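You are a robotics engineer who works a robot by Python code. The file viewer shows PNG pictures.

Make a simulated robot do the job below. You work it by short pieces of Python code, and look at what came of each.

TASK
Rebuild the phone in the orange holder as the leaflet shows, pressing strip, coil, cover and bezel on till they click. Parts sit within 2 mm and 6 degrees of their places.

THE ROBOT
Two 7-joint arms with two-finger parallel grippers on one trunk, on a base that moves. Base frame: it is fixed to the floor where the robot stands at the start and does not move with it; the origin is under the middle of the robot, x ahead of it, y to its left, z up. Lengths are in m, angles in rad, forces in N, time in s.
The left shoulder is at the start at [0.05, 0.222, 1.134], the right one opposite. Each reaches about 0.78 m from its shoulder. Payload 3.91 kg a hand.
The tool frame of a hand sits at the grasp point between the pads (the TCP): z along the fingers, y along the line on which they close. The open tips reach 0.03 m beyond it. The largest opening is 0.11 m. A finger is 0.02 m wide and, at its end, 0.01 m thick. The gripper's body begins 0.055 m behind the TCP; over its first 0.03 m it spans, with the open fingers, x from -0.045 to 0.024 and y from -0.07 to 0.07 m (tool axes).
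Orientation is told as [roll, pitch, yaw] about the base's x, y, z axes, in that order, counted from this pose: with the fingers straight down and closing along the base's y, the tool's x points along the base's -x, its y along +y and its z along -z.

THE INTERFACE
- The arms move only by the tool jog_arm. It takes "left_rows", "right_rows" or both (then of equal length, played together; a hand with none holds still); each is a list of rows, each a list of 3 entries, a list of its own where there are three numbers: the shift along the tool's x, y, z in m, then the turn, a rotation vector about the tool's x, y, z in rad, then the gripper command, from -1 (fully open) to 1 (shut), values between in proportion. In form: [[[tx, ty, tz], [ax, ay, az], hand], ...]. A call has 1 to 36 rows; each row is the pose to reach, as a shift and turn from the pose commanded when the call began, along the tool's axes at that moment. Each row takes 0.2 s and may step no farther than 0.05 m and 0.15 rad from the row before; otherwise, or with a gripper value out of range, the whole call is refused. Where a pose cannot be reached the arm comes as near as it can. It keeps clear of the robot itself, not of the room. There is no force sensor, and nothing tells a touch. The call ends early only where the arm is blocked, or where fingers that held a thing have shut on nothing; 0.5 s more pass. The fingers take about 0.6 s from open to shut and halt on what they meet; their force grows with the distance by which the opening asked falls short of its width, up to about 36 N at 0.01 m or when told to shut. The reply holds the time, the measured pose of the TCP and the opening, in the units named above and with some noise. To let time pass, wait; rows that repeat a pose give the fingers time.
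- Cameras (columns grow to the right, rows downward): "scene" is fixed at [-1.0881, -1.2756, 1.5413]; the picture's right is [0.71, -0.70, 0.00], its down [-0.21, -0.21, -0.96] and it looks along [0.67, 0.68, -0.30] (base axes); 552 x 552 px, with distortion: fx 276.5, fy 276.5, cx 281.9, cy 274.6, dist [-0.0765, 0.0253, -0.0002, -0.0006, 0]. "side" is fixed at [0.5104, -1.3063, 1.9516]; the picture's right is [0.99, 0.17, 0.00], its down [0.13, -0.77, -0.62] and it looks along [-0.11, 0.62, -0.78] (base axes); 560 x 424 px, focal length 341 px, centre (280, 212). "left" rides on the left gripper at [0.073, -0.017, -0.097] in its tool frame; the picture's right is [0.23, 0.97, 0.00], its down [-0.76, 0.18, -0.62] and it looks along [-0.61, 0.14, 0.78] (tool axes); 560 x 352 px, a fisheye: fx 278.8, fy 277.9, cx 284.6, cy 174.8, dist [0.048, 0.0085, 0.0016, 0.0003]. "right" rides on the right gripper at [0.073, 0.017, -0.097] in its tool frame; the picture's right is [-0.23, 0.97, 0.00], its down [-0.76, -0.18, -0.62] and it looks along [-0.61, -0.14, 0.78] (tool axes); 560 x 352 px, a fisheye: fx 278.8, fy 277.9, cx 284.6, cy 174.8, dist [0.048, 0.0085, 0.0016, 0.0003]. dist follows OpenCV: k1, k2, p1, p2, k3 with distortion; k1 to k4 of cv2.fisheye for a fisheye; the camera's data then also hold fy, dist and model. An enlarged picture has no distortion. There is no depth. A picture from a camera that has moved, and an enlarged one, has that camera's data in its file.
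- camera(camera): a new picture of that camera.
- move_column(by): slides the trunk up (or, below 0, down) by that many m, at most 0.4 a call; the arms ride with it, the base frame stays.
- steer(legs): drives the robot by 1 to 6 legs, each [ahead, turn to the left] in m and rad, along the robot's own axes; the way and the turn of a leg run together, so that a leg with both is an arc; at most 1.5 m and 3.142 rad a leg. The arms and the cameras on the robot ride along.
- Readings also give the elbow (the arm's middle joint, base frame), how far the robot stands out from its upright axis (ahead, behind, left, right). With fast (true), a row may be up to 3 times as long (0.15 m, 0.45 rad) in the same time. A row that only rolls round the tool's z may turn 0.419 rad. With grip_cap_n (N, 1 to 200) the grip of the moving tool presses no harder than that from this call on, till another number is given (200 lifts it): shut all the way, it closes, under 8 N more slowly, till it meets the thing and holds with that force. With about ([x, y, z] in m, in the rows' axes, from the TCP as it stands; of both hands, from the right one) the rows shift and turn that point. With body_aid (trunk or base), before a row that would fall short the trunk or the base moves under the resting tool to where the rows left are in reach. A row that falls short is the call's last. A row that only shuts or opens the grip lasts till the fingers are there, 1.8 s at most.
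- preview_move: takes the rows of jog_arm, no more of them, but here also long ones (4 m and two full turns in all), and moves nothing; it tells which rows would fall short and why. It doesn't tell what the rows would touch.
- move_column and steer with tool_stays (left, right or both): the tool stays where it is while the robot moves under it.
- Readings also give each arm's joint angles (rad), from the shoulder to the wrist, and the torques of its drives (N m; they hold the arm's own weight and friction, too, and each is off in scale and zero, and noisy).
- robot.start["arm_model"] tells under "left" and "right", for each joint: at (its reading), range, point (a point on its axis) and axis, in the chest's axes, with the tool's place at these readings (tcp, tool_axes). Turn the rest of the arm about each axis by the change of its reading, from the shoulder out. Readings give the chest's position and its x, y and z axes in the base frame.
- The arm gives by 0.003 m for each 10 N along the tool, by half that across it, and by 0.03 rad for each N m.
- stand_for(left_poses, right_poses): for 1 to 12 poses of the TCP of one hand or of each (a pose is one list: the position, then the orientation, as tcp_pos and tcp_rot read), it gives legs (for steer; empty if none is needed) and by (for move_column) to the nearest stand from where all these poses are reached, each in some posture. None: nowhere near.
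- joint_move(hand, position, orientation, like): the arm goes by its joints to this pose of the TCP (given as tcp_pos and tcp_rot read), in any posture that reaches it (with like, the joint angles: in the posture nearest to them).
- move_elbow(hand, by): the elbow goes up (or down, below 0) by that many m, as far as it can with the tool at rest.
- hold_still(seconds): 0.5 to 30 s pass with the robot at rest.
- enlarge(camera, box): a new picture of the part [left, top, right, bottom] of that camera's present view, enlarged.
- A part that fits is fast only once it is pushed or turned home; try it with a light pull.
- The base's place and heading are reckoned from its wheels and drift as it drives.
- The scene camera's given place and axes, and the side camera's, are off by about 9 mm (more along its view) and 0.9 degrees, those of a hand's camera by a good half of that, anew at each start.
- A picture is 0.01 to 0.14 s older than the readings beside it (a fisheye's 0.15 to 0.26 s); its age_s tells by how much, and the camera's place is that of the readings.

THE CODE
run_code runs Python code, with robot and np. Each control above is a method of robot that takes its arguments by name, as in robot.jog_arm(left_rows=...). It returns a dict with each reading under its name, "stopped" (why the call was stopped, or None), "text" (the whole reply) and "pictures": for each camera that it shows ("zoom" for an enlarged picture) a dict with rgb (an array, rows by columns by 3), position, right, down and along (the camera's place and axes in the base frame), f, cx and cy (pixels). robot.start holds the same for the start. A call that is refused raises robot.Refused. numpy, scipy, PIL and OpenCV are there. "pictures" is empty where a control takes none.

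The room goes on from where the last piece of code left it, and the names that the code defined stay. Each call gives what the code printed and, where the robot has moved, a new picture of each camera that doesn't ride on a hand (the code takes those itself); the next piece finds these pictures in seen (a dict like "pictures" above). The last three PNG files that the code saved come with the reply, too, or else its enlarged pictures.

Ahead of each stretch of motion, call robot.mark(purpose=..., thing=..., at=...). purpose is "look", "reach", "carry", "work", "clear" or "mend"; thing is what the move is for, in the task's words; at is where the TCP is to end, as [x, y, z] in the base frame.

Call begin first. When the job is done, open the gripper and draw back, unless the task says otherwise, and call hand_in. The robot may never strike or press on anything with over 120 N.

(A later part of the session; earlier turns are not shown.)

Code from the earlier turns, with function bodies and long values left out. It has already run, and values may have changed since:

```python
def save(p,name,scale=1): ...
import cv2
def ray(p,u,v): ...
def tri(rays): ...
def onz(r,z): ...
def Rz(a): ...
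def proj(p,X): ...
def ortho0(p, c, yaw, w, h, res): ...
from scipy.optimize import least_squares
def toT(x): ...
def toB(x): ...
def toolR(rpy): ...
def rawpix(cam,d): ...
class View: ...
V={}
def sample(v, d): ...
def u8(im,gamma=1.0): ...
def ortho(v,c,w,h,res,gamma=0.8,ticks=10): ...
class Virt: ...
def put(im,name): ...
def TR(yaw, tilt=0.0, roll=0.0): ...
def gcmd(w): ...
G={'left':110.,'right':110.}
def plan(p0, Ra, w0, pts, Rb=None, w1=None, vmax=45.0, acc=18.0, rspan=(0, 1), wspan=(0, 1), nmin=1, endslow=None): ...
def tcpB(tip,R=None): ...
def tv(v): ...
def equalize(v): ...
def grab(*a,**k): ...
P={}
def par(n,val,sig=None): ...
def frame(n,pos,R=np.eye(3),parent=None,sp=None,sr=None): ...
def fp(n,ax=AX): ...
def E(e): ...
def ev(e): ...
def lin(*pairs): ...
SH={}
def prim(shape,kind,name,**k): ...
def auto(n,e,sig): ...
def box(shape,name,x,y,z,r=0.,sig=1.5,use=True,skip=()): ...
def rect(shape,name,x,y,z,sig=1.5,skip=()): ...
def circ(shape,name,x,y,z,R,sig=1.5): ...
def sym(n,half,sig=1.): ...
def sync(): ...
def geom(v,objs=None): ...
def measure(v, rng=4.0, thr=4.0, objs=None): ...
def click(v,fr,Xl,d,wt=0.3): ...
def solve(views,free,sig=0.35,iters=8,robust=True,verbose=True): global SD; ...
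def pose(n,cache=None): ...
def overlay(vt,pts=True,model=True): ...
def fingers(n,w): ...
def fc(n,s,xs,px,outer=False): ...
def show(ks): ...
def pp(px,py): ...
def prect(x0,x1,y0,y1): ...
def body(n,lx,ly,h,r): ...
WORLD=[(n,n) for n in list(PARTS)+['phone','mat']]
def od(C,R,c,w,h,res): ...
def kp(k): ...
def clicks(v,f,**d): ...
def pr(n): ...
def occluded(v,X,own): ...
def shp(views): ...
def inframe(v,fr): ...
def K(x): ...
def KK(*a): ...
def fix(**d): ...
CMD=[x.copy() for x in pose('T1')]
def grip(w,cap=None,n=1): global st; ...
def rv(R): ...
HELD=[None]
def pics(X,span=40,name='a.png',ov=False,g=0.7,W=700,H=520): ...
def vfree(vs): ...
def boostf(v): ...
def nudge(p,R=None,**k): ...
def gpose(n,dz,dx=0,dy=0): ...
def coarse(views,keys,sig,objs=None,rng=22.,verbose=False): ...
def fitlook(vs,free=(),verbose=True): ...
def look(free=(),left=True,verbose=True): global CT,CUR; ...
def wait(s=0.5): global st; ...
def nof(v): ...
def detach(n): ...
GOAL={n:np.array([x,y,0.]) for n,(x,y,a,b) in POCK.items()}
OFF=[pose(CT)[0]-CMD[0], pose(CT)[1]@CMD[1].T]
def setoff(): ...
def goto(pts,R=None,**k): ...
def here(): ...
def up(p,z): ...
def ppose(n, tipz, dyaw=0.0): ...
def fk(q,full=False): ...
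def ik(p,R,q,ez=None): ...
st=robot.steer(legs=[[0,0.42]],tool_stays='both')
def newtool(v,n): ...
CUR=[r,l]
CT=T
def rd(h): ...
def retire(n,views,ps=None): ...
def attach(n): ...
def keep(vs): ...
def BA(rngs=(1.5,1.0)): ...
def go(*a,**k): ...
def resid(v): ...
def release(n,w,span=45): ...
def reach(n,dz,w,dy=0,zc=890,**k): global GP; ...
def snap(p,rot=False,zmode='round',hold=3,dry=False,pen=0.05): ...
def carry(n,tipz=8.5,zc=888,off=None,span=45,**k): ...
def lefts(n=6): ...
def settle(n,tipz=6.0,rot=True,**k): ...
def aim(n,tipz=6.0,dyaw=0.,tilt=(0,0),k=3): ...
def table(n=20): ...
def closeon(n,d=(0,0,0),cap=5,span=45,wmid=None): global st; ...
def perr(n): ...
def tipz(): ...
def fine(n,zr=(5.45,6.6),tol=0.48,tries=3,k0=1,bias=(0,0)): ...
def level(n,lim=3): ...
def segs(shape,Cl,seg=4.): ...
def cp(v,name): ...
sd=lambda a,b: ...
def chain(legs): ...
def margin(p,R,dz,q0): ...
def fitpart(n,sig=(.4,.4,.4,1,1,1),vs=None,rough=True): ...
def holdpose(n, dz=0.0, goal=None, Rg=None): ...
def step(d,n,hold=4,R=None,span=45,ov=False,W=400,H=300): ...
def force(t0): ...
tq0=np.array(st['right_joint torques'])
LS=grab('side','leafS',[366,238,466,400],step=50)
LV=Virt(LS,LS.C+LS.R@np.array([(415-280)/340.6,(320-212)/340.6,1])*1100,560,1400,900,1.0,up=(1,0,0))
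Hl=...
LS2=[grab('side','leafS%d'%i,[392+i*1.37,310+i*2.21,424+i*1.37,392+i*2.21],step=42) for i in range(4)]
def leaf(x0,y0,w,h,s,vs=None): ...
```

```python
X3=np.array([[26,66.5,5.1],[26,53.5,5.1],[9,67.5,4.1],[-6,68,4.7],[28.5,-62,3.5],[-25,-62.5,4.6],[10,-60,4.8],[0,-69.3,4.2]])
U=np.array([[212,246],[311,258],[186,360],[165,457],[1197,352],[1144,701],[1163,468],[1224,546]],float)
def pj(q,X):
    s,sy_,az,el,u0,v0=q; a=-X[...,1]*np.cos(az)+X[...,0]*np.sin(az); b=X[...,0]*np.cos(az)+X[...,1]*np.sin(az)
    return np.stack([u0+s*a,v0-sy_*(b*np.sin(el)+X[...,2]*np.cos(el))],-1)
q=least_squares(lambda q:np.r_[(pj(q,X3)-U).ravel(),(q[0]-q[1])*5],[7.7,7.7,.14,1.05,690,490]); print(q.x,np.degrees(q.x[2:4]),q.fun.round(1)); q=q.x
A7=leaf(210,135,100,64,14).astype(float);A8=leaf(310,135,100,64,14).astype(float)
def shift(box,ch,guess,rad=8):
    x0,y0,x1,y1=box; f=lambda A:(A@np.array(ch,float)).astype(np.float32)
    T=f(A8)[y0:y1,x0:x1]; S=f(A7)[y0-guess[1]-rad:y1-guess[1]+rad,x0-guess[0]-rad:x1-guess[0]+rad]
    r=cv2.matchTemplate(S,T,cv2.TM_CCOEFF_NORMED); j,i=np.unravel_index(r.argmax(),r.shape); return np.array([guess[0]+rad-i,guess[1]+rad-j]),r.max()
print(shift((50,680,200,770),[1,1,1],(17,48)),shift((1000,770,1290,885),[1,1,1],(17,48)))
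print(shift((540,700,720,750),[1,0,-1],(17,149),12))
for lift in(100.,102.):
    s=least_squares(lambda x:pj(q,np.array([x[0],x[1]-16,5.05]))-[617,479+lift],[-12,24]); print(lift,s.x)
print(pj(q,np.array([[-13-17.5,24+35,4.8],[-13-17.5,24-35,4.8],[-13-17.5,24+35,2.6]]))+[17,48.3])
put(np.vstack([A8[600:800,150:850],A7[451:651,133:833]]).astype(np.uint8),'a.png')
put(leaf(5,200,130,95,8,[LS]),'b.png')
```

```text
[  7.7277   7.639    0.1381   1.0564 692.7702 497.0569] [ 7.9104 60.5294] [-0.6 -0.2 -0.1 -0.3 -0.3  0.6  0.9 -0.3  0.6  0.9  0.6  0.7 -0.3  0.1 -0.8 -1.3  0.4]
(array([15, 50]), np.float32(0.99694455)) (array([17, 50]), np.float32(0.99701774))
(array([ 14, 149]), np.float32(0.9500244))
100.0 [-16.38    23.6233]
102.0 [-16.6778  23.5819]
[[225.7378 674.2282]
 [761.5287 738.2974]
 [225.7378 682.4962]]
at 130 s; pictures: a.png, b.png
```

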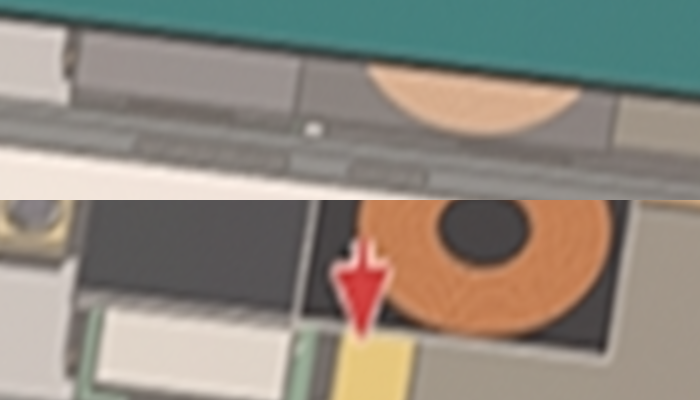

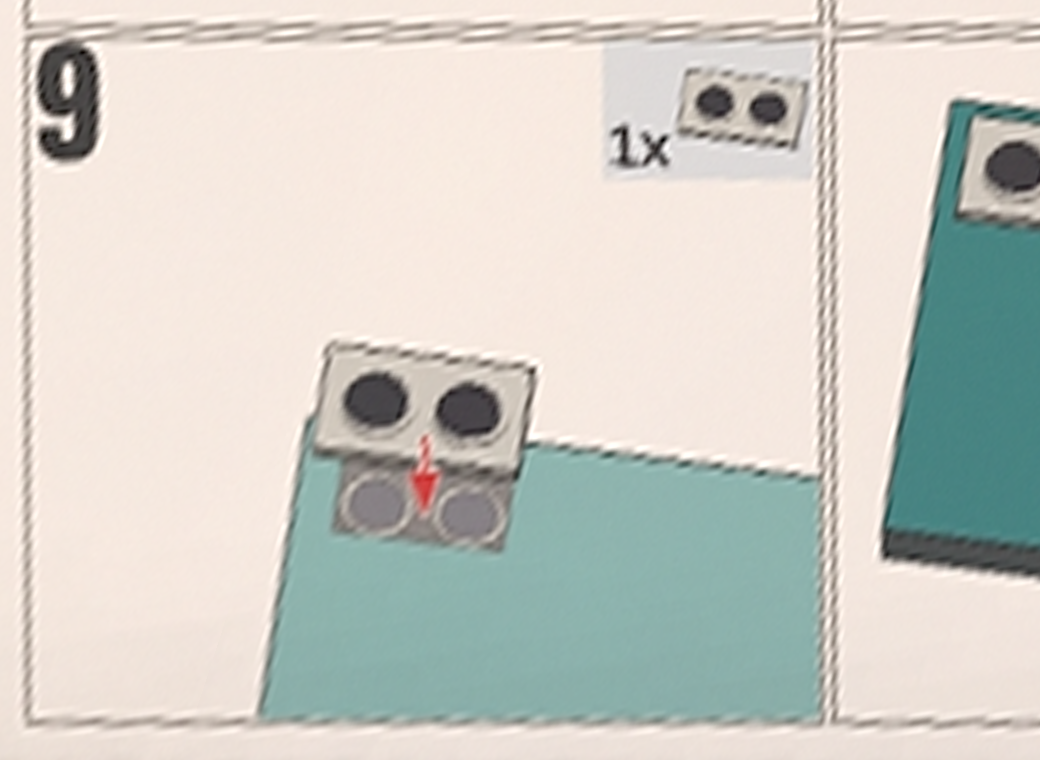

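```python
LS.C,LS.R=V['S0'].C,V['S0'].R
bl=onz(LV.ray(377,759),846);br=onz(LV.ray(1364,687),846);print(bl,br)
for px,b in(((10,251),bl),((1133,71),br)):
    o,d=LV.ray(*px); ax=(br-bl)/np.linalg.norm(br-bl); X=o+d*((b-o)@ax)/(d@ax); print(X,np.degrees(np.arctan2(X[0]-b[0],X[2]-b[2])))
put(np.hstack([Virt(CUR[1],pose('coil')[0],70,600,360,.7).im,Virt(CUR[1],pose('bezel')[0],40,600,360,.7).im]),'a.png')
```

```text
[ 833.7936 -559.6784  846.    ] [ 837.7231 -978.9911  846.    ]
[ 984.0866 -558.2699 1104.9084] 30.13462459811436
[ 988.4602 -977.5785 1101.3827] 30.550797574231588
at 130 s; pictures: a.png
```

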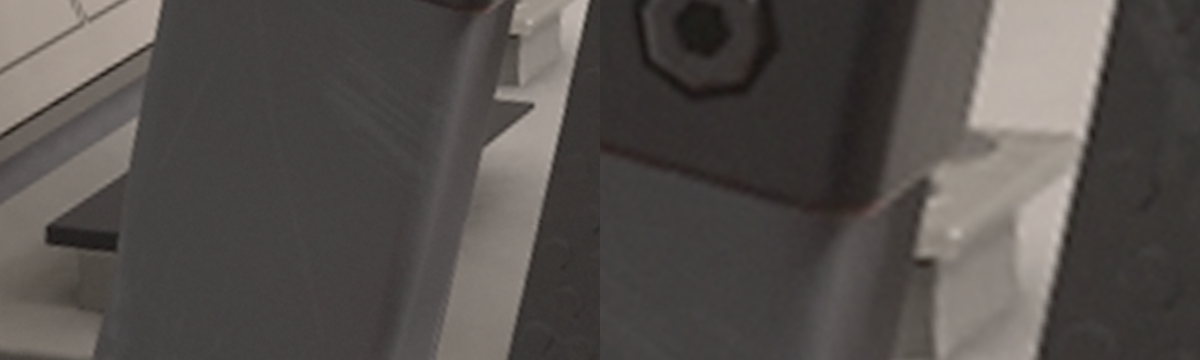

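```python
GOAL['coil']=np.array([-15.15,23.65,2.55])
robot.mark(purpose='clear',thing='strip',at=tcpB(*pose(CT)))
grip(105)
OFF[0]=np.array([0.,0.3,-0.3]); OFF[1]=np.eye(3)
p,R=gpose('coil',0.3,dy=14.5)
robot.mark(purpose='reach',thing='coil',at=tcpB(p))
goto([up(here(),886),up(p,886),p],R,w=47,wspan=(.1,.7),rspan=(.06,.85),hold=3)
look(); t0,R0_=pose('coil'); frame('coil',t0,R0_,sp=.5,sr=[.15,.15,1]); fitpart('coil',rough=False)
print(pose('coil')[0]-t0,pose(CT)[0]-p,rv(pose(CT)[1]@R.T)); pics(pose('coil')[0],100,W=600,H=400,ov=True)
```

```text
grip t 131.0 None 0.1046
rows 24 t 135.8 stopped None read [ 783.1 -250.7  851.8] w 0.0477 chest z 1.1346
R82:128/0.23 L82:348/0.12
T82 tip [ 782.7  -248.66  852.91] sd [0.01 0.02 0.02] rot [0.15 0.32 0.48] | -cmd [ 1.05  1.74 -0.77] [ 0.15  0.32 -0.02] | -read [0.34 1.23 0.4  0.1  0.07 0.  ] w 47.74 0.02
coil [(65, 0.13), (53, 0.05)] sd [0.01 0.03 0.03 0.04 0.08 0.03]
  in hand [-15.92  -1.06  -0.23]
  world [ 781.78 -264.59  853.1 ] [0.05 0.05 0.5 ]
[0.0008 0.0072 0.0296] [ 1.0508  1.4372 -0.4687] [ 0.1457  0.3223 -0.0243]
at 136 s; pictures: scene, side, a.png
```

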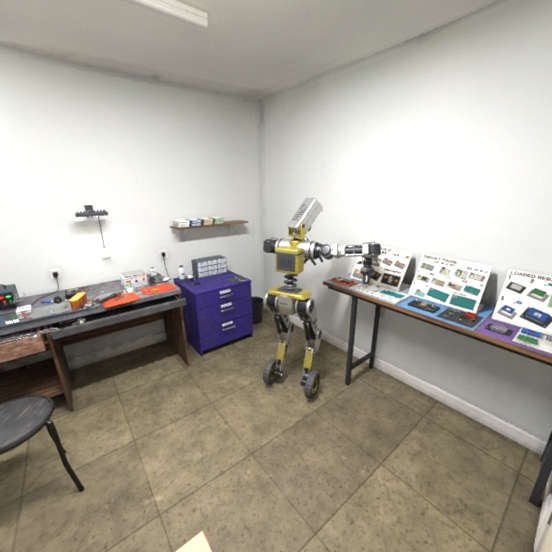

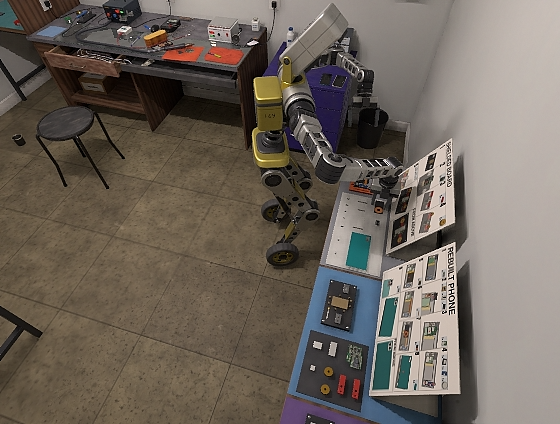

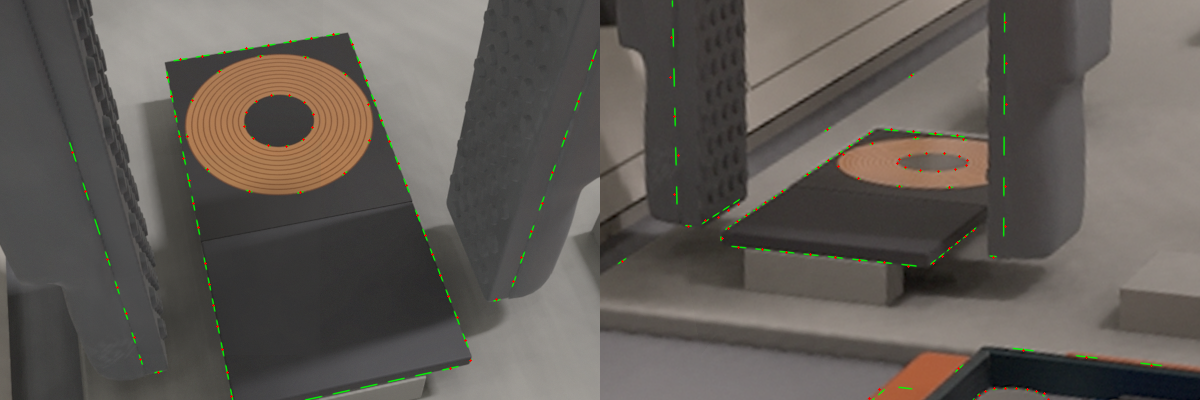

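```python
closeon('coil',[-.8,-2.5,.5],cap=6,span=100)
if 0.0335<st['right_grip_width']<0.0355 and level('coil',2) and P['coil.z']<1.3:
    carry('coil',7.6,off=[0.3,0.5,-0.4],span=100,zc=884); table(1)
```

```text
close t 137.1 None 0.0347
R83:60/0.28 L83:292/0.11
T83 tip [ 781.1  -251.34  853.43] sd [0.03 0.03 0.07] rot [0.39 0.08 0.56] | -cmd [ 0.25  1.56 -0.74] [0.39 0.08 0.05] | -read [-0.66  0.12  0.68  0.25 -0.07  0.03] w 34.57 -0.01
coil [(47, 0.19), (38, 0.1)] sd [0.03 0.01 0.04 0.12 0.04 0.03]
  in hand [-12.97   0.09  -0.03]
  world [ 781.31 -264.31  853.37] [-0.07 -0.08  0.56]
T82 T83 dcmd(base) [-1.11 -2.38  0.5 ] [0. 0. 0.] dact [-1.92 -2.45  0.53] [ 0.22 -0.27  0.08] off [ 0.45  1.52 -0.74]
rows 14 t 140.0 stopped None read [683.1 -64.2 862.3] w 0.0347 chest z 1.1323
chest moved [ 1.6  0.6 -2.3] [-0.852, 2.325, 0.511, 2.255, -1.466, 0.913, -0.021]
R84:146/0.30 L84:215/0.12
T84 tip [682.54 -64.6  863.3 ] sd [0.01 0.01 0.03] rot [-0.04  0.01  0.55] | -cmd [ 0.65 -0.6   0.58] [-0.04  0.01  0.05] | -read [-0.35 -0.39  0.3  -0.   -0.06  0.03] w 34.72 0.03
coil [(51, 0.25), (45, 0.09)] sd [0.03 0.01 0.03 0.11 0.04 0.03]
  in hand [-13.18   0.1   -0.07]
  from goal [ 0.37 -1.31  6.12] rot [-0.22  0.1  -0.08]
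T83 T84 dcmd(base) [-74.25 199.91   8.54] [ 0.  0. -0.] dact [-74.14 197.71   9.87] [-0.44 -0.01 -0.  ] off [ 0.56 -0.68  0.58]
at 140 s; pictures: scene, side, a.png
```

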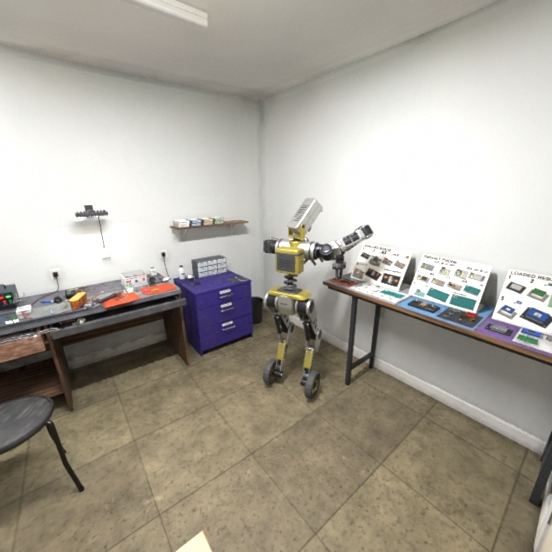

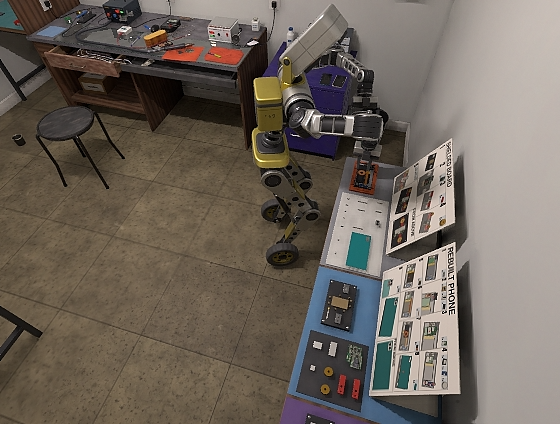

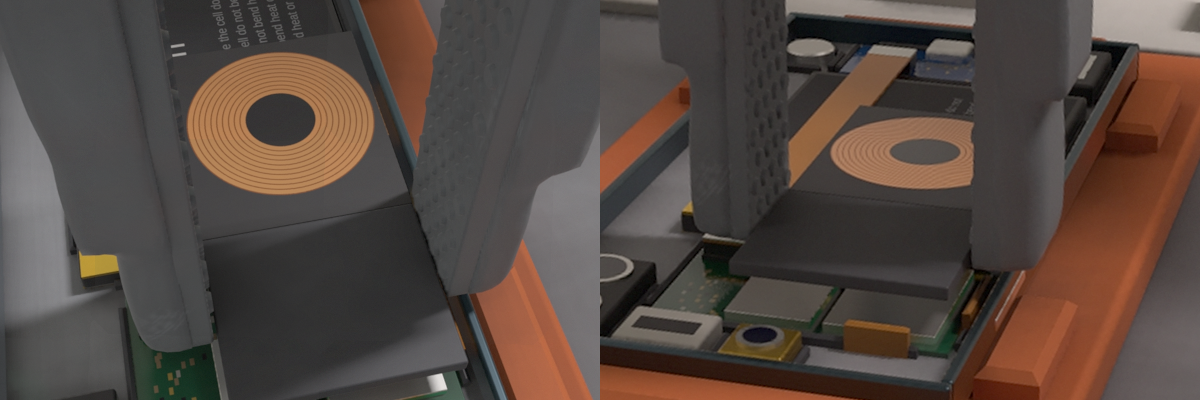

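```python
print(HELD,CMD,OFF,tipz(),perr('coil'))
```

```text
['coil'] [array([681.8939, -63.9917, 862.7148]), array([[-0.0088,  1.    ,  0.    ],
       [ 1.    ,  0.0088,  0.    ],
       [ 0.    ,  0.    , -1.    ]])] [array([ 0. ,  0.3, -0.3]), array([[1., 0., 0.],
       [0., 1., 0.],
       [0., 0., 1.]])] 8.571081251772704 [ 0.3718 -1.3172  6.1161]
at 140 s; pictures: none, as the robot has not moved
```

```python
pics(pose('coil')[0],110,ov=True)
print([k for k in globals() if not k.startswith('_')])
```

```text
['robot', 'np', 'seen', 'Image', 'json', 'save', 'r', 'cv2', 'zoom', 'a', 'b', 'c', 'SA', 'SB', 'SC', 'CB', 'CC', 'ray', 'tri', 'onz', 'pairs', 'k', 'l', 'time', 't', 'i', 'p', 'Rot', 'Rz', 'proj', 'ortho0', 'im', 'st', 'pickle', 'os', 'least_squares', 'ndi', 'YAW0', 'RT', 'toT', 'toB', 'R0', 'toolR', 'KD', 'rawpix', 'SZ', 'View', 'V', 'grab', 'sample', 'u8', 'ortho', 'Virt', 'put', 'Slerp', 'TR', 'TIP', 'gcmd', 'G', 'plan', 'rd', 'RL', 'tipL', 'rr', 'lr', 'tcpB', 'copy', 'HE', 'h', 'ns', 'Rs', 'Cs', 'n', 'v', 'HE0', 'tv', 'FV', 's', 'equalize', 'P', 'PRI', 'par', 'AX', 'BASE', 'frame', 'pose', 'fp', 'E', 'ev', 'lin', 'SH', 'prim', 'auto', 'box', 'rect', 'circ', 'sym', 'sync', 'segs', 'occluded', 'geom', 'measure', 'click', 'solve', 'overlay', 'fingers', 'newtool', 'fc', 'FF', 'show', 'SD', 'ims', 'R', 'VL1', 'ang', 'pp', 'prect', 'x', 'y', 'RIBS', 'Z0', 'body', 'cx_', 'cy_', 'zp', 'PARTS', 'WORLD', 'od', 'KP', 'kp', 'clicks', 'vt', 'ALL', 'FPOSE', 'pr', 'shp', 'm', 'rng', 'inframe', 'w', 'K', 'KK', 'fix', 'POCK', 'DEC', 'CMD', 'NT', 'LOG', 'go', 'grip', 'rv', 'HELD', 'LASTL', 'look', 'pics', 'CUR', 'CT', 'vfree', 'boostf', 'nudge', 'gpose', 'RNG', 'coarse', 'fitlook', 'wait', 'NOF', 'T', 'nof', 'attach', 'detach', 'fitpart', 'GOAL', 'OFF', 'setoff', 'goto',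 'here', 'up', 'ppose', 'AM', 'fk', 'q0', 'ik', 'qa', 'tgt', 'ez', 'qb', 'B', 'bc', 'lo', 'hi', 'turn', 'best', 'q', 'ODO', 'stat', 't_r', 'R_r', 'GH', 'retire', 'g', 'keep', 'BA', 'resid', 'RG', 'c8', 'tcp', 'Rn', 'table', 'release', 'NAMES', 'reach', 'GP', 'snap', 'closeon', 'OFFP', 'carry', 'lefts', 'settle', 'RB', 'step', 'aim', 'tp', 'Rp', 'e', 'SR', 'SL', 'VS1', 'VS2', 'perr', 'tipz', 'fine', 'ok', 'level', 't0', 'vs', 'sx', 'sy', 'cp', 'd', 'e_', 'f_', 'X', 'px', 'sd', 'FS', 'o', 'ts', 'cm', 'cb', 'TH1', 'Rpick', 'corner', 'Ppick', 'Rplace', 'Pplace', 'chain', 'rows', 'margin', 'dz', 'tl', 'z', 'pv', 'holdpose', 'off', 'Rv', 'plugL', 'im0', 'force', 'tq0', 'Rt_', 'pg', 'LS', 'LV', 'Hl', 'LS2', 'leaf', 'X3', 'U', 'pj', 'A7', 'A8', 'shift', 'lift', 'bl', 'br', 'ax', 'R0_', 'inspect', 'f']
at 140 s; pictures: a.png
```

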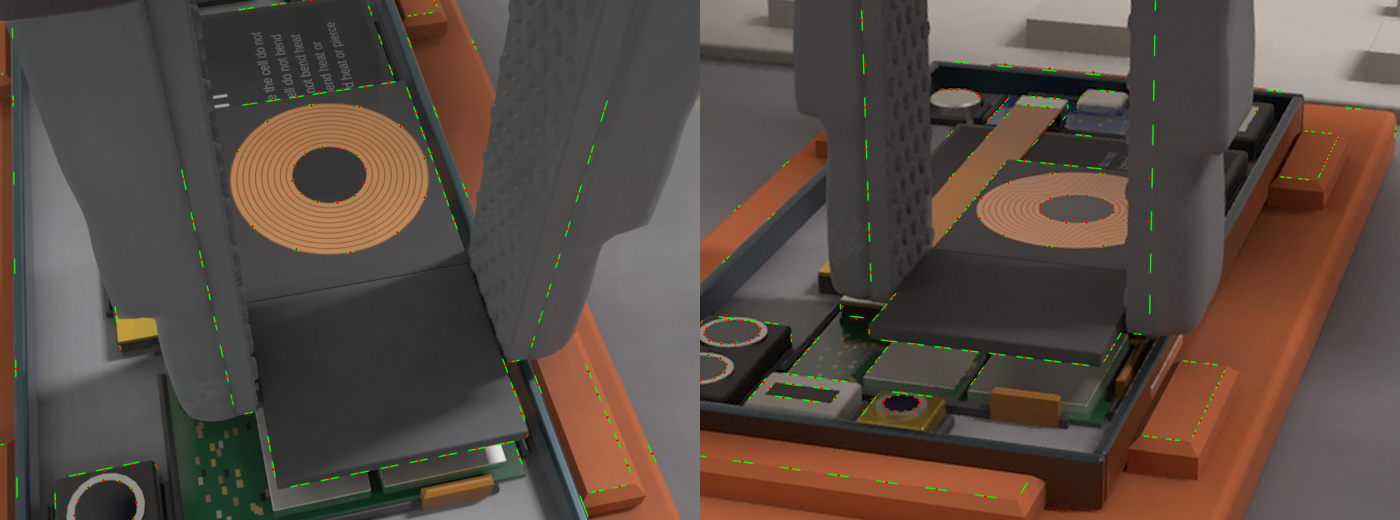

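```python
print(A7.shape,A8.shape,Hl,LV.im.shape)
put(LV.im,'a.png')
```

```text
(896, 1400, 3) (896, 1400, 3) [[  2.2557   1.4566  10.    ]
 [ -0.4548   2.1553 251.    ]
 [ -0.0004   0.0006   1.    ]] (900, 1400, 3)
at 140 s; pictures: a.png
```

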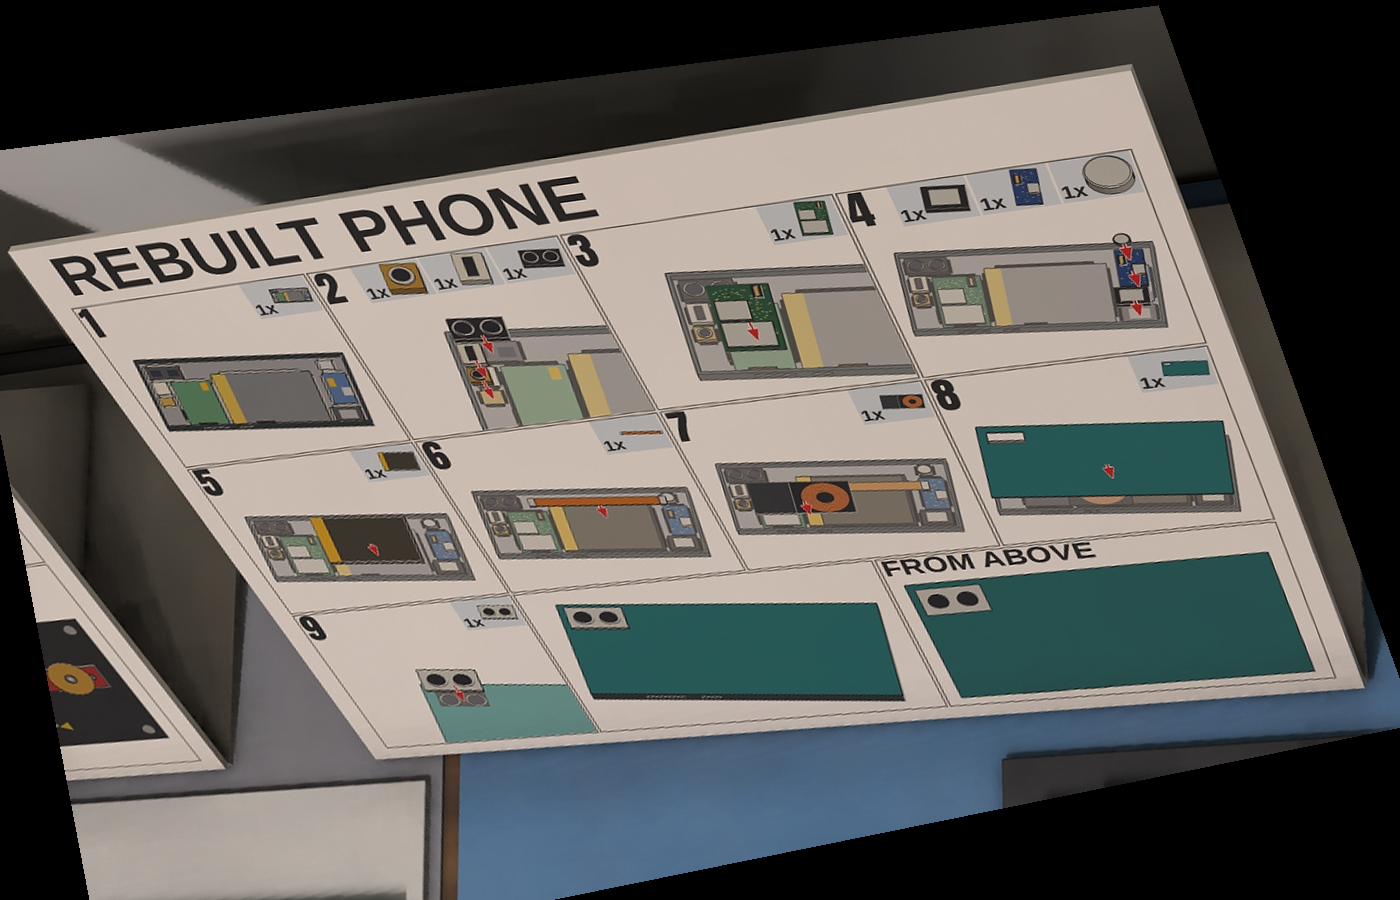

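```python
ok=fine('coil',zr=(5.45,6.7),tol=0.5,tries=1); print(ok)
pics(pose('coil')[0]+[0,15,0],80,ov=True)
```

```text
== err [ 0.37 -1.32  6.12] tipz 8.57
steps [-1.  1. -3.] expect 0.2
rows 6 t 141.3 stopped None read [683.  -62.4 860.2] w 0.0347 chest z 1.1323
R85:133/0.31 L85:209/0.12
T85 tip [682.53 -62.42 860.07] sd [0.01 0.01 0.03] rot [-0.04  0.17  0.61] | -cmd [0.78 0.37 0.2 ] [-0.04  0.17  0.11] | -read [-1.2  -0.27  0.06  0.01 -0.09  0.05] w 34.69 0.03
coil [(49, 0.2), (40, 0.07)] sd [0.03 0.01 0.03 0.11 0.04 0.03]
  in hand [-13.15   0.1   -0.09]
  from goal [0.38 0.89 2.9 ] rot [-0.26  0.34 -0.  ]
T84 T85 dcmd(base) [ 0.01  1.2  -2.85] [0. 0. 0.] dact [ 0.26  2.16 -3.23] [0.02 0.16 0.06] off [0.82 0.27 0.2 ]
== err [0.37 0.89 2.9 ] tipz 5.34
False
at 141 s; pictures: scene, side, a.png
```

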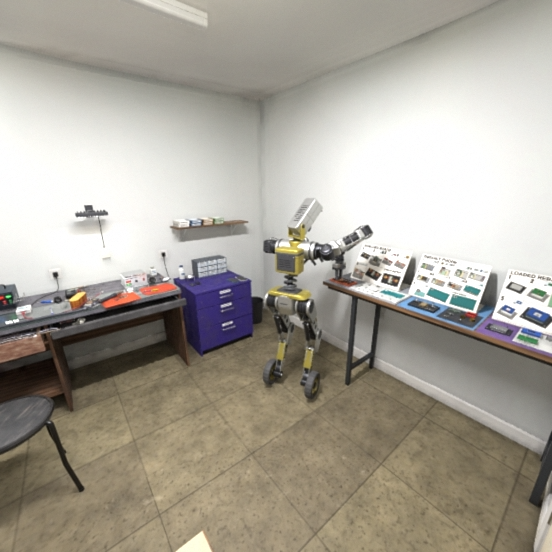

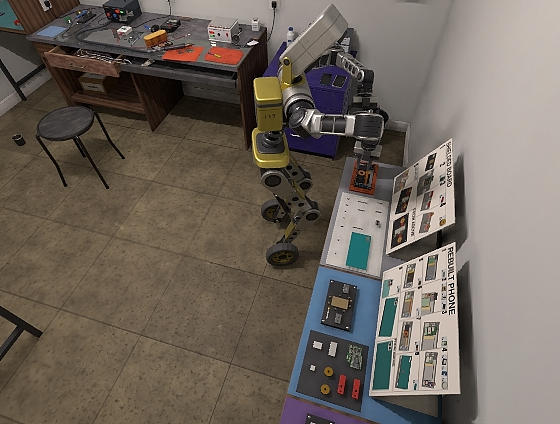

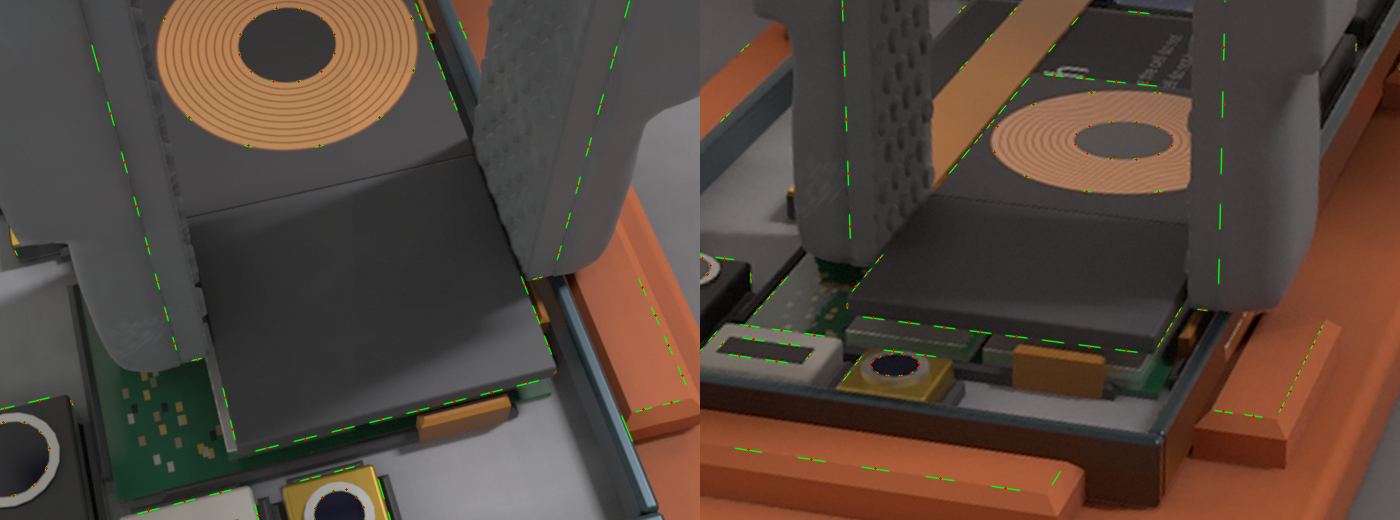

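```python
ok=fine('coil',zr=(5.3,6.7),tol=0.5,tries=1); print(ok)
pics(pose('coil')[0]+[0,15,0],80,ov=True)
```

```text
== err [0.37 0.89 2.9 ] tipz 5.34
steps [ 0. -1.  1.] expect 0.25
rows 5 t 142.4 stopped None read [682.6 -63.8 859.1] w 0.0347 chest z 1.1323
R86:142/0.28 L86:204/0.11
T86 tip [681.94 -63.1  860.17] sd [0.01 0.01 0.03] rot [-0.   -0.01  0.57] | -cmd [ 0.71  0.36 -0.55] [-0.   -0.01  0.06] | -read [-0.98  0.19  0.15 -0.02 -0.    0.03] w 34.69 0.04
coil [(51, 0.21), (44, 0.07)] sd [0.02 0.01 0.03 0.11 0.04 0.03]
  in hand [-13.2    0.09  -0.06]
  from goal [-0.23  0.16  2.96] rot [-0.15 -0.08 -0.01]
T85 T86 dcmd(base) [-0.6  -0.6   0.85] [0. 0. 0.] dact [-0.67 -0.6   0.1 ] [ 0.02 -0.18 -0.04] off [ 0.75  0.27 -0.55]
== err [-0.23  0.16  2.96] tipz 5.44
True
at 142 s; pictures: scene, side, a.png
```

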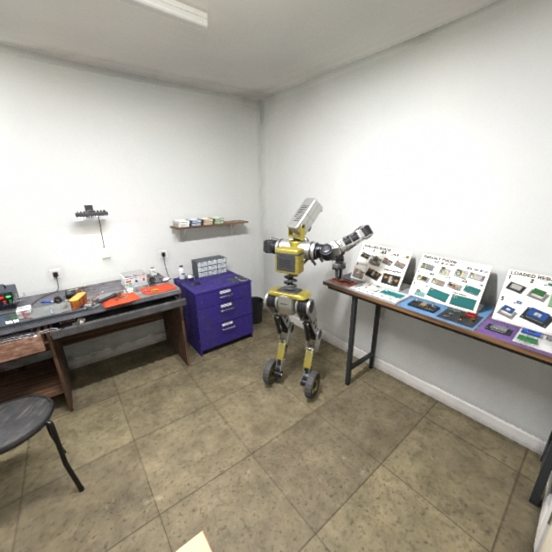

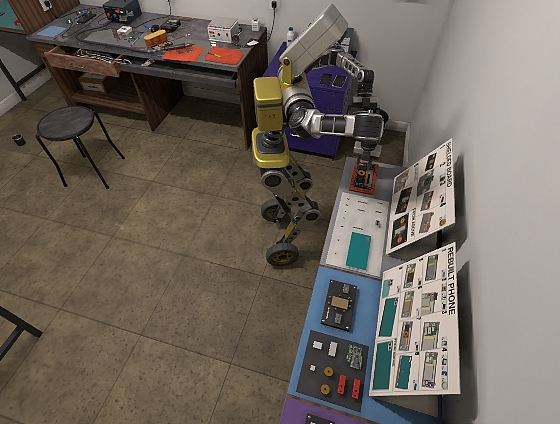

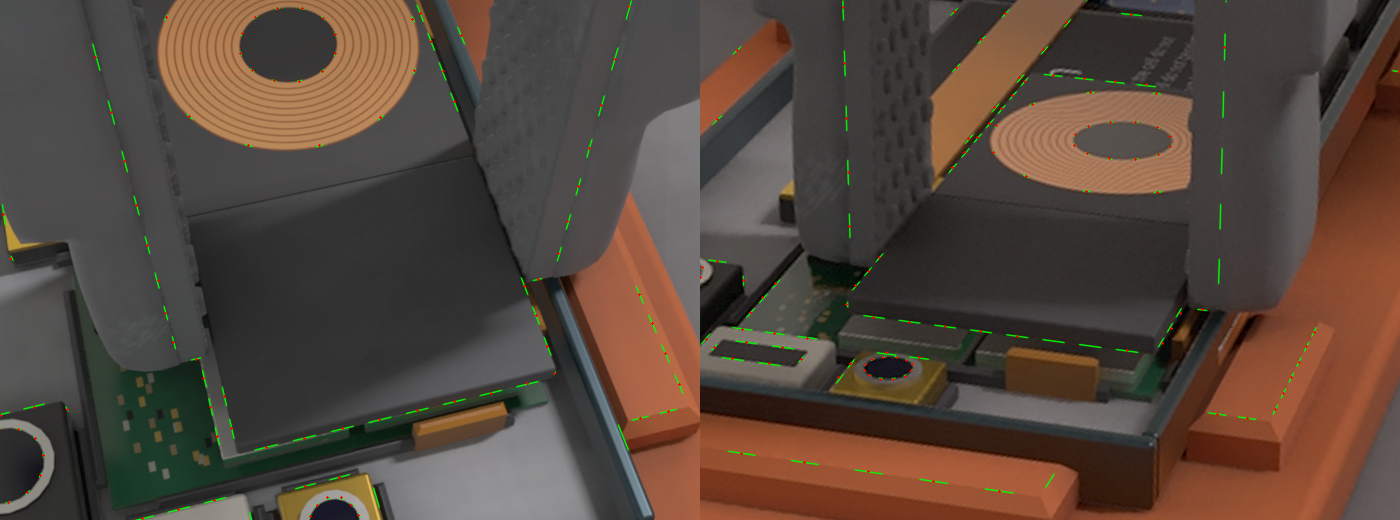

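```python
release('coil',41,span=100)
```

```text
grip t 143.2 None 0.0404
R87:139/0.28 L87:218/0.14
T87 tip [681.91 -63.16 860.19] sd [0.01 0.01 0.03] rot [-0.    0.02  0.57] | -cmd [ 0.68  0.31 -0.52] [-0.    0.02  0.07] | -read [-0.97  0.15  0.17 -0.02 -0.01  0.03] w 40.43 0.01
coil [(64, 0.16), (44, 0.13)] sd [0.01 0.03 0.03 0.05 0.11 0.03]
  in hand [-12.72   0.19   1.67]
  from goal [-0.17  0.59  1.26] rot [-0.08  0.2  -0.07]
at 143 s; pictures: scene, side, a.png
```

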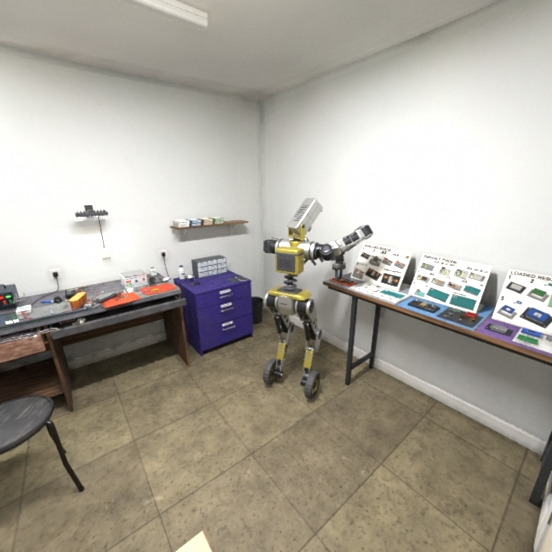

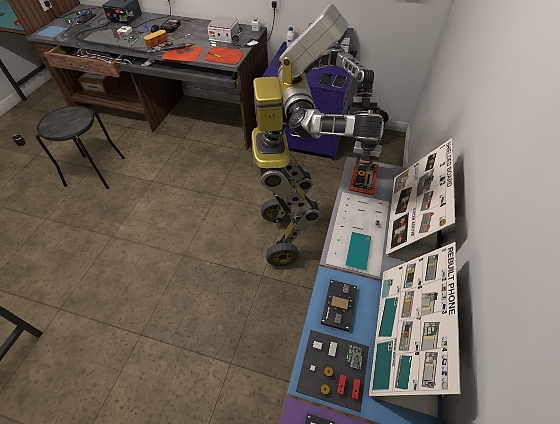

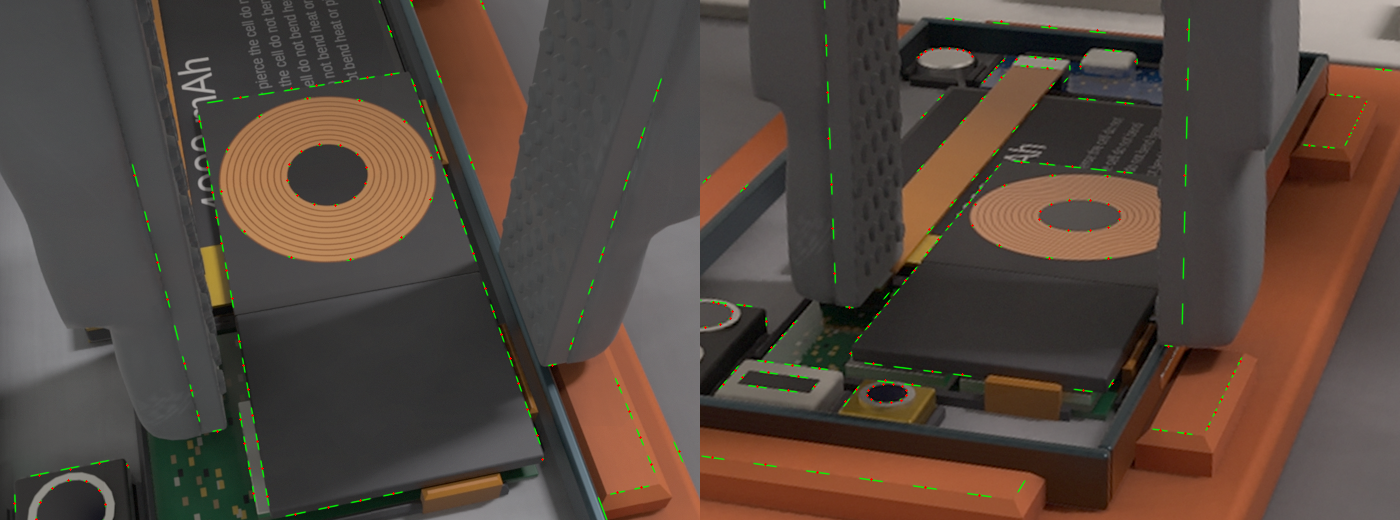

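```python
print(WORLD); print(SH['cover']); print(SH['bezel'])
pics(pose('coil')[0]+[0,15,0],60)
```

```text
[('fcam', 'fcam'), ('ear', 'ear'), ('rcam', 'rcam'), ('motor', 'motor'), ('spk', 'spk'), ('bat', 'bat'), ('blue', 'blue'), ('main', 'main'), ('coil', 'coil'), ('bezel', 'bezel'), ('cover', 'cover'), ('phone', 'phone'), ('mat', 'mat'), ('strip', 'strip'), ('postL', 'post'), ('postR', 'post')]
[{'kind': 'box', 'name': 'body', 'b': [[{'cover.hx': -1.0}, {'cover.hx': 1.0}], [{'cover.hy': -1.0}, {'cover.hy': 1.0}], [{'1': 0.0}, 'cover.h']], 'r': 0.1, 'use': True, 'skip': ()}, {'kind': 'rect', 'name': 'hole', 'b': [['cover:hole.x0', 'cover:hole.x1'], ['cover:hole.y0', 'cover:hole.y1']], 'z': 'cover.h', 'use': True, 'skip': ('x0', 'x1', 'y0', 'y1')}]
[{'kind': 'box', 'name': 'body', 'b': [[{'bezel.hx': -1.0}, {'bezel.hx': 1.0}], [{'bezel.hy': -1.0}, {'bezel.hy': 1.0}], [{'1': 0.0}, 'bezel.h']], 'r': 0.7, 'use': True, 'skip': ()}, {'kind': 'circ', 'name': 'l1', 'c': [{'1': 0.0}, {'bezel.l': 1}, 'bezel.lz'], 'R': 'bezel.lr', 'use': True}, {'kind': 'circ', 'name': 'l-1', 'c': [{'1': 0.0}, {'bezel.l': -1}, 'bezel.lz'], 'R': 'bezel.lr', 'use': True}]
at 143 s; pictures: a.png
```

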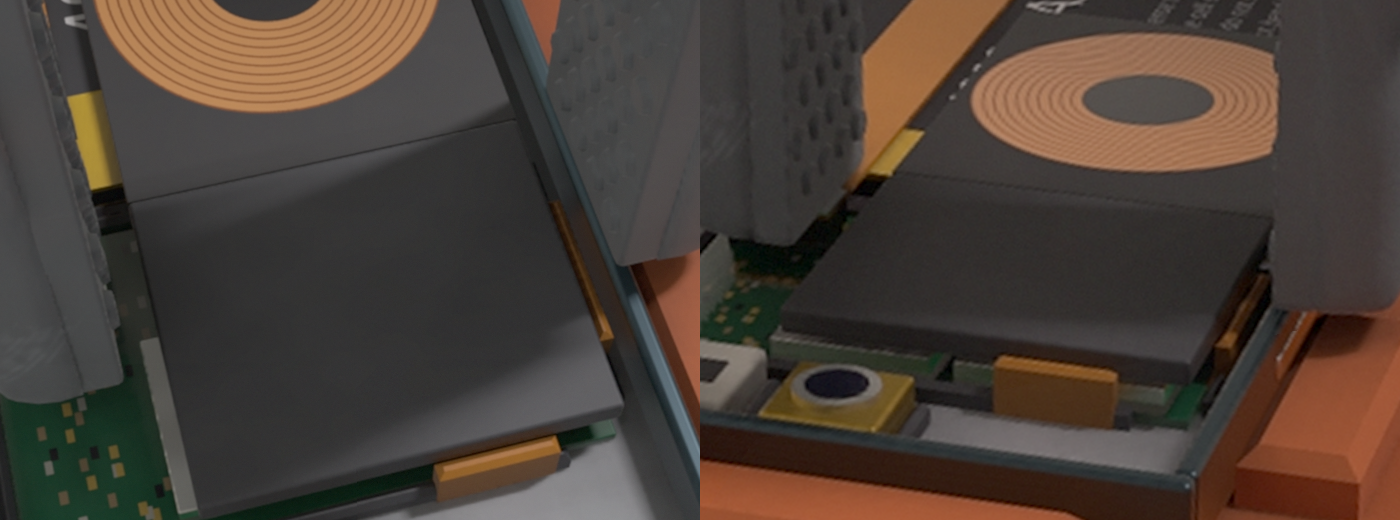

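```python
def rowsto(seq):
    # seq: list of (commanded tip position, opening); orientation kept
    global st
    rows=[[list(map(float,CMD[1].T@(np.array(p,float)-CMD[0])/1000)),[0,0,0],gcmd(w)] for p,w in seq]
    return rows
def play(seq,cap=None):
    global st
    kw={} if cap is None else dict(grip_cap_n=cap)
    st=robot.jog_arm(right_rows=rowsto(seq),**kw)
    CMD[0]=np.array(seq[-1][0],float); G['right']=seq[-1][1]
    print('rows',len(seq),'t',st['t'],'stopped',st['stopped'],'read',rd('right')[0].round(1),'w',st['right_grip_width'])
    if st['stopped']: print(st['text'])
tq0=np.array(st['right_joint torques'])
tp,Rp=pose('phone'); off=np.array([.6,.3,-.5])
PH=lambda x,y,z: tp+Rp@np.array([x,y,z],float)
c=CMD[0].copy(); e=PH(-15.3,29,0)-off
robot.mark(purpose='work',thing='coil',at=tcpB(PH(-15.3,29,4.8),CMD[1]))
xy=lambda f:c[:2]+(e[:2]-c[:2])*f
seq=[([*xy(0),e[2]+8.5],41),([*xy(.2),e[2]+10.5],41),([*xy(.5),e[2]+11],0),([*xy(.8),e[2]+11],0),([*xy(1),e[2]+10],0),([*xy(1),e[2]+8.5],0)]
seq+=[([*xy(1),e[2]+z],0) for z in(7,5.5,4,2.5,1,-.5,-1.8,-2.7,-2.7,-2.7)]
play(seq,cap=20)
print('force',force(tq0))
look(free=('coil',)); fitpart('coil',(.5,.5,.8,1,1,1)); pics(pose('coil')[0]+[0,10,0],80,ov=False)
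```

```text
rows 16 t 146.5 stopped None read [681.5 -70.6 858.5] w 0.0002
force [  6.    5.9 -25.2]
R88:151/0.29 L88:188/0.18
T88 tip [680.49 -70.98 859.57] sd [0.01 0.01 0.03] rot [0.04 0.02 0.46] | -cmd [-1.11  0.43  7.05] [ 0.04  0.02 -0.04] | -read [-0.65 -0.91  0.24  0.01 -0.05  0.05] w 0.21 -0.0
coil [(30, 0.24), (21, 0.1)] sd [0.01 0.03 0.04 0.07 0.15 0.04]
  in hand [-4.74  1.65  2.26]
  from goal [-0.2   0.76  0.04] rot [-0.14  0.12 -0.14]
at 147 s; pictures: scene, side, a.png
```

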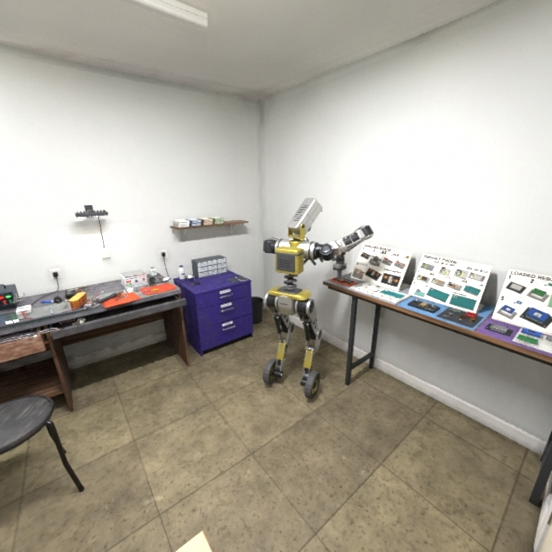

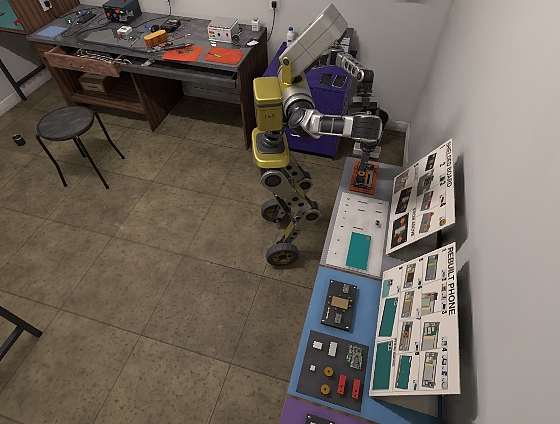

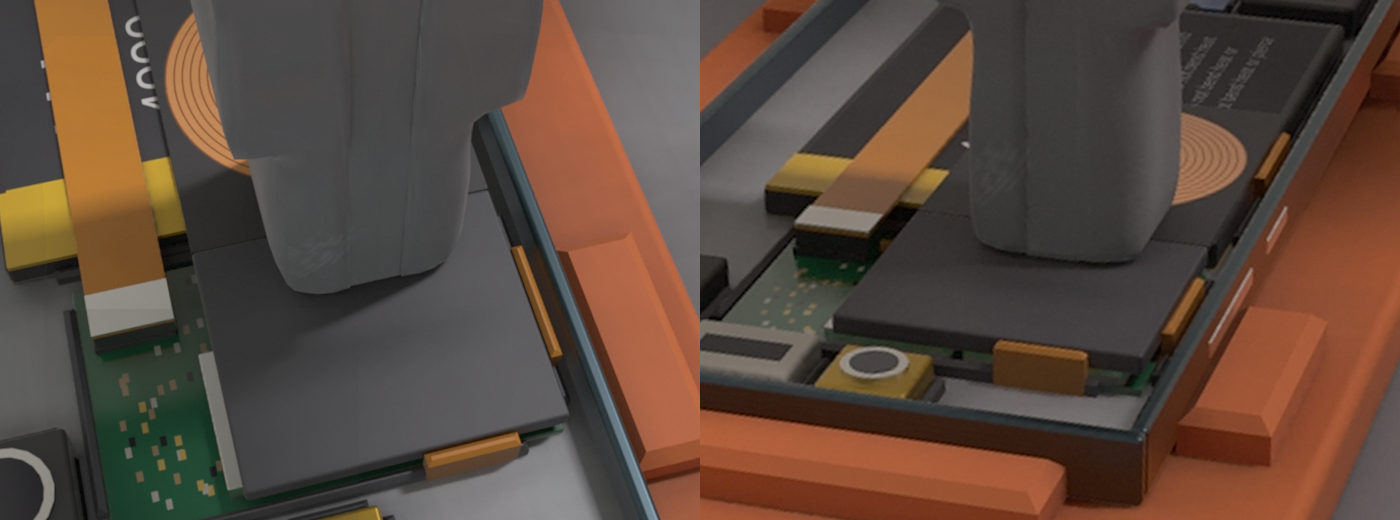

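```python
c=CMD[0].copy()
robot.mark(purpose='clear',thing='coil',at=tcpB(PH(-15.3,29,16),CMD[1]))
play([([c[0],c[1],e[2]+z],w) for z,w in((1,0),(6,0),(12,0),(16,14),(16,14),(16,14))])
look(free=('coil',)); fitpart('coil',(.5,.5,.8,1,1,1)); pics(pose('coil')[0]+[10,0,0],130,ov=False)
for n in('strip','bat','main'):
    t0,R0_=pose(n); frame(n,t0,R0_,sp=.5,sr=.5); fitpart(n,rough=False)
```

```text
rows 6 t 147.9 stopped None read [681.6 -71.1 872.2] w 0.0141
R89:182/0.27 L89:202/0.16
T89 tip [681.48 -70.56 871.3 ] sd [0.01 0.01 0.03] rot [0.02 0.04 0.44] | -cmd [-0.12  0.85  0.08] [ 0.02  0.04 -0.06] | -read [-0.91 -0.45 -1.03  0.   -0.03 -0.03] w 13.98 -0.0
coil [(28, 0.16), (35, 0.12)] sd [0.02 0.03 0.03 0.06 0.15 0.05]
  in hand [-5.18  0.68 14.  ]
  from goal [-0.21  0.74  0.03] rot [-0.07  0.01 -0.12]
strip [(19, 0.14), (15, 0.2)] sd [0.03 0.06 0.06 0.05 0.43 0.03]
  in hand [-41.61  26.15  14.39]
  from goal [-0.07  0.43  0.28] rot [0.03 1.11 0.12]
bat [(14, 0.24), (9, 0.08)] sd [0.03 0.09 0.08 0.1  0.18 0.06]
  in hand [-39.73  11.06  16.41]
  from goal [-0.01  0.82  0.18] rot [0.05 0.15 0.  ]
main [(4, 0.03), (0, 0.0)] sd [0.04 0.5  0.5  0.5  0.5  0.29]
  in hand [14.81  7.87 16.84]
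  from goal [ 0.36  0.37 -0.29] rot [-0.   -0.13  0.19]
at 148 s; pictures: scene, side, a.png
```

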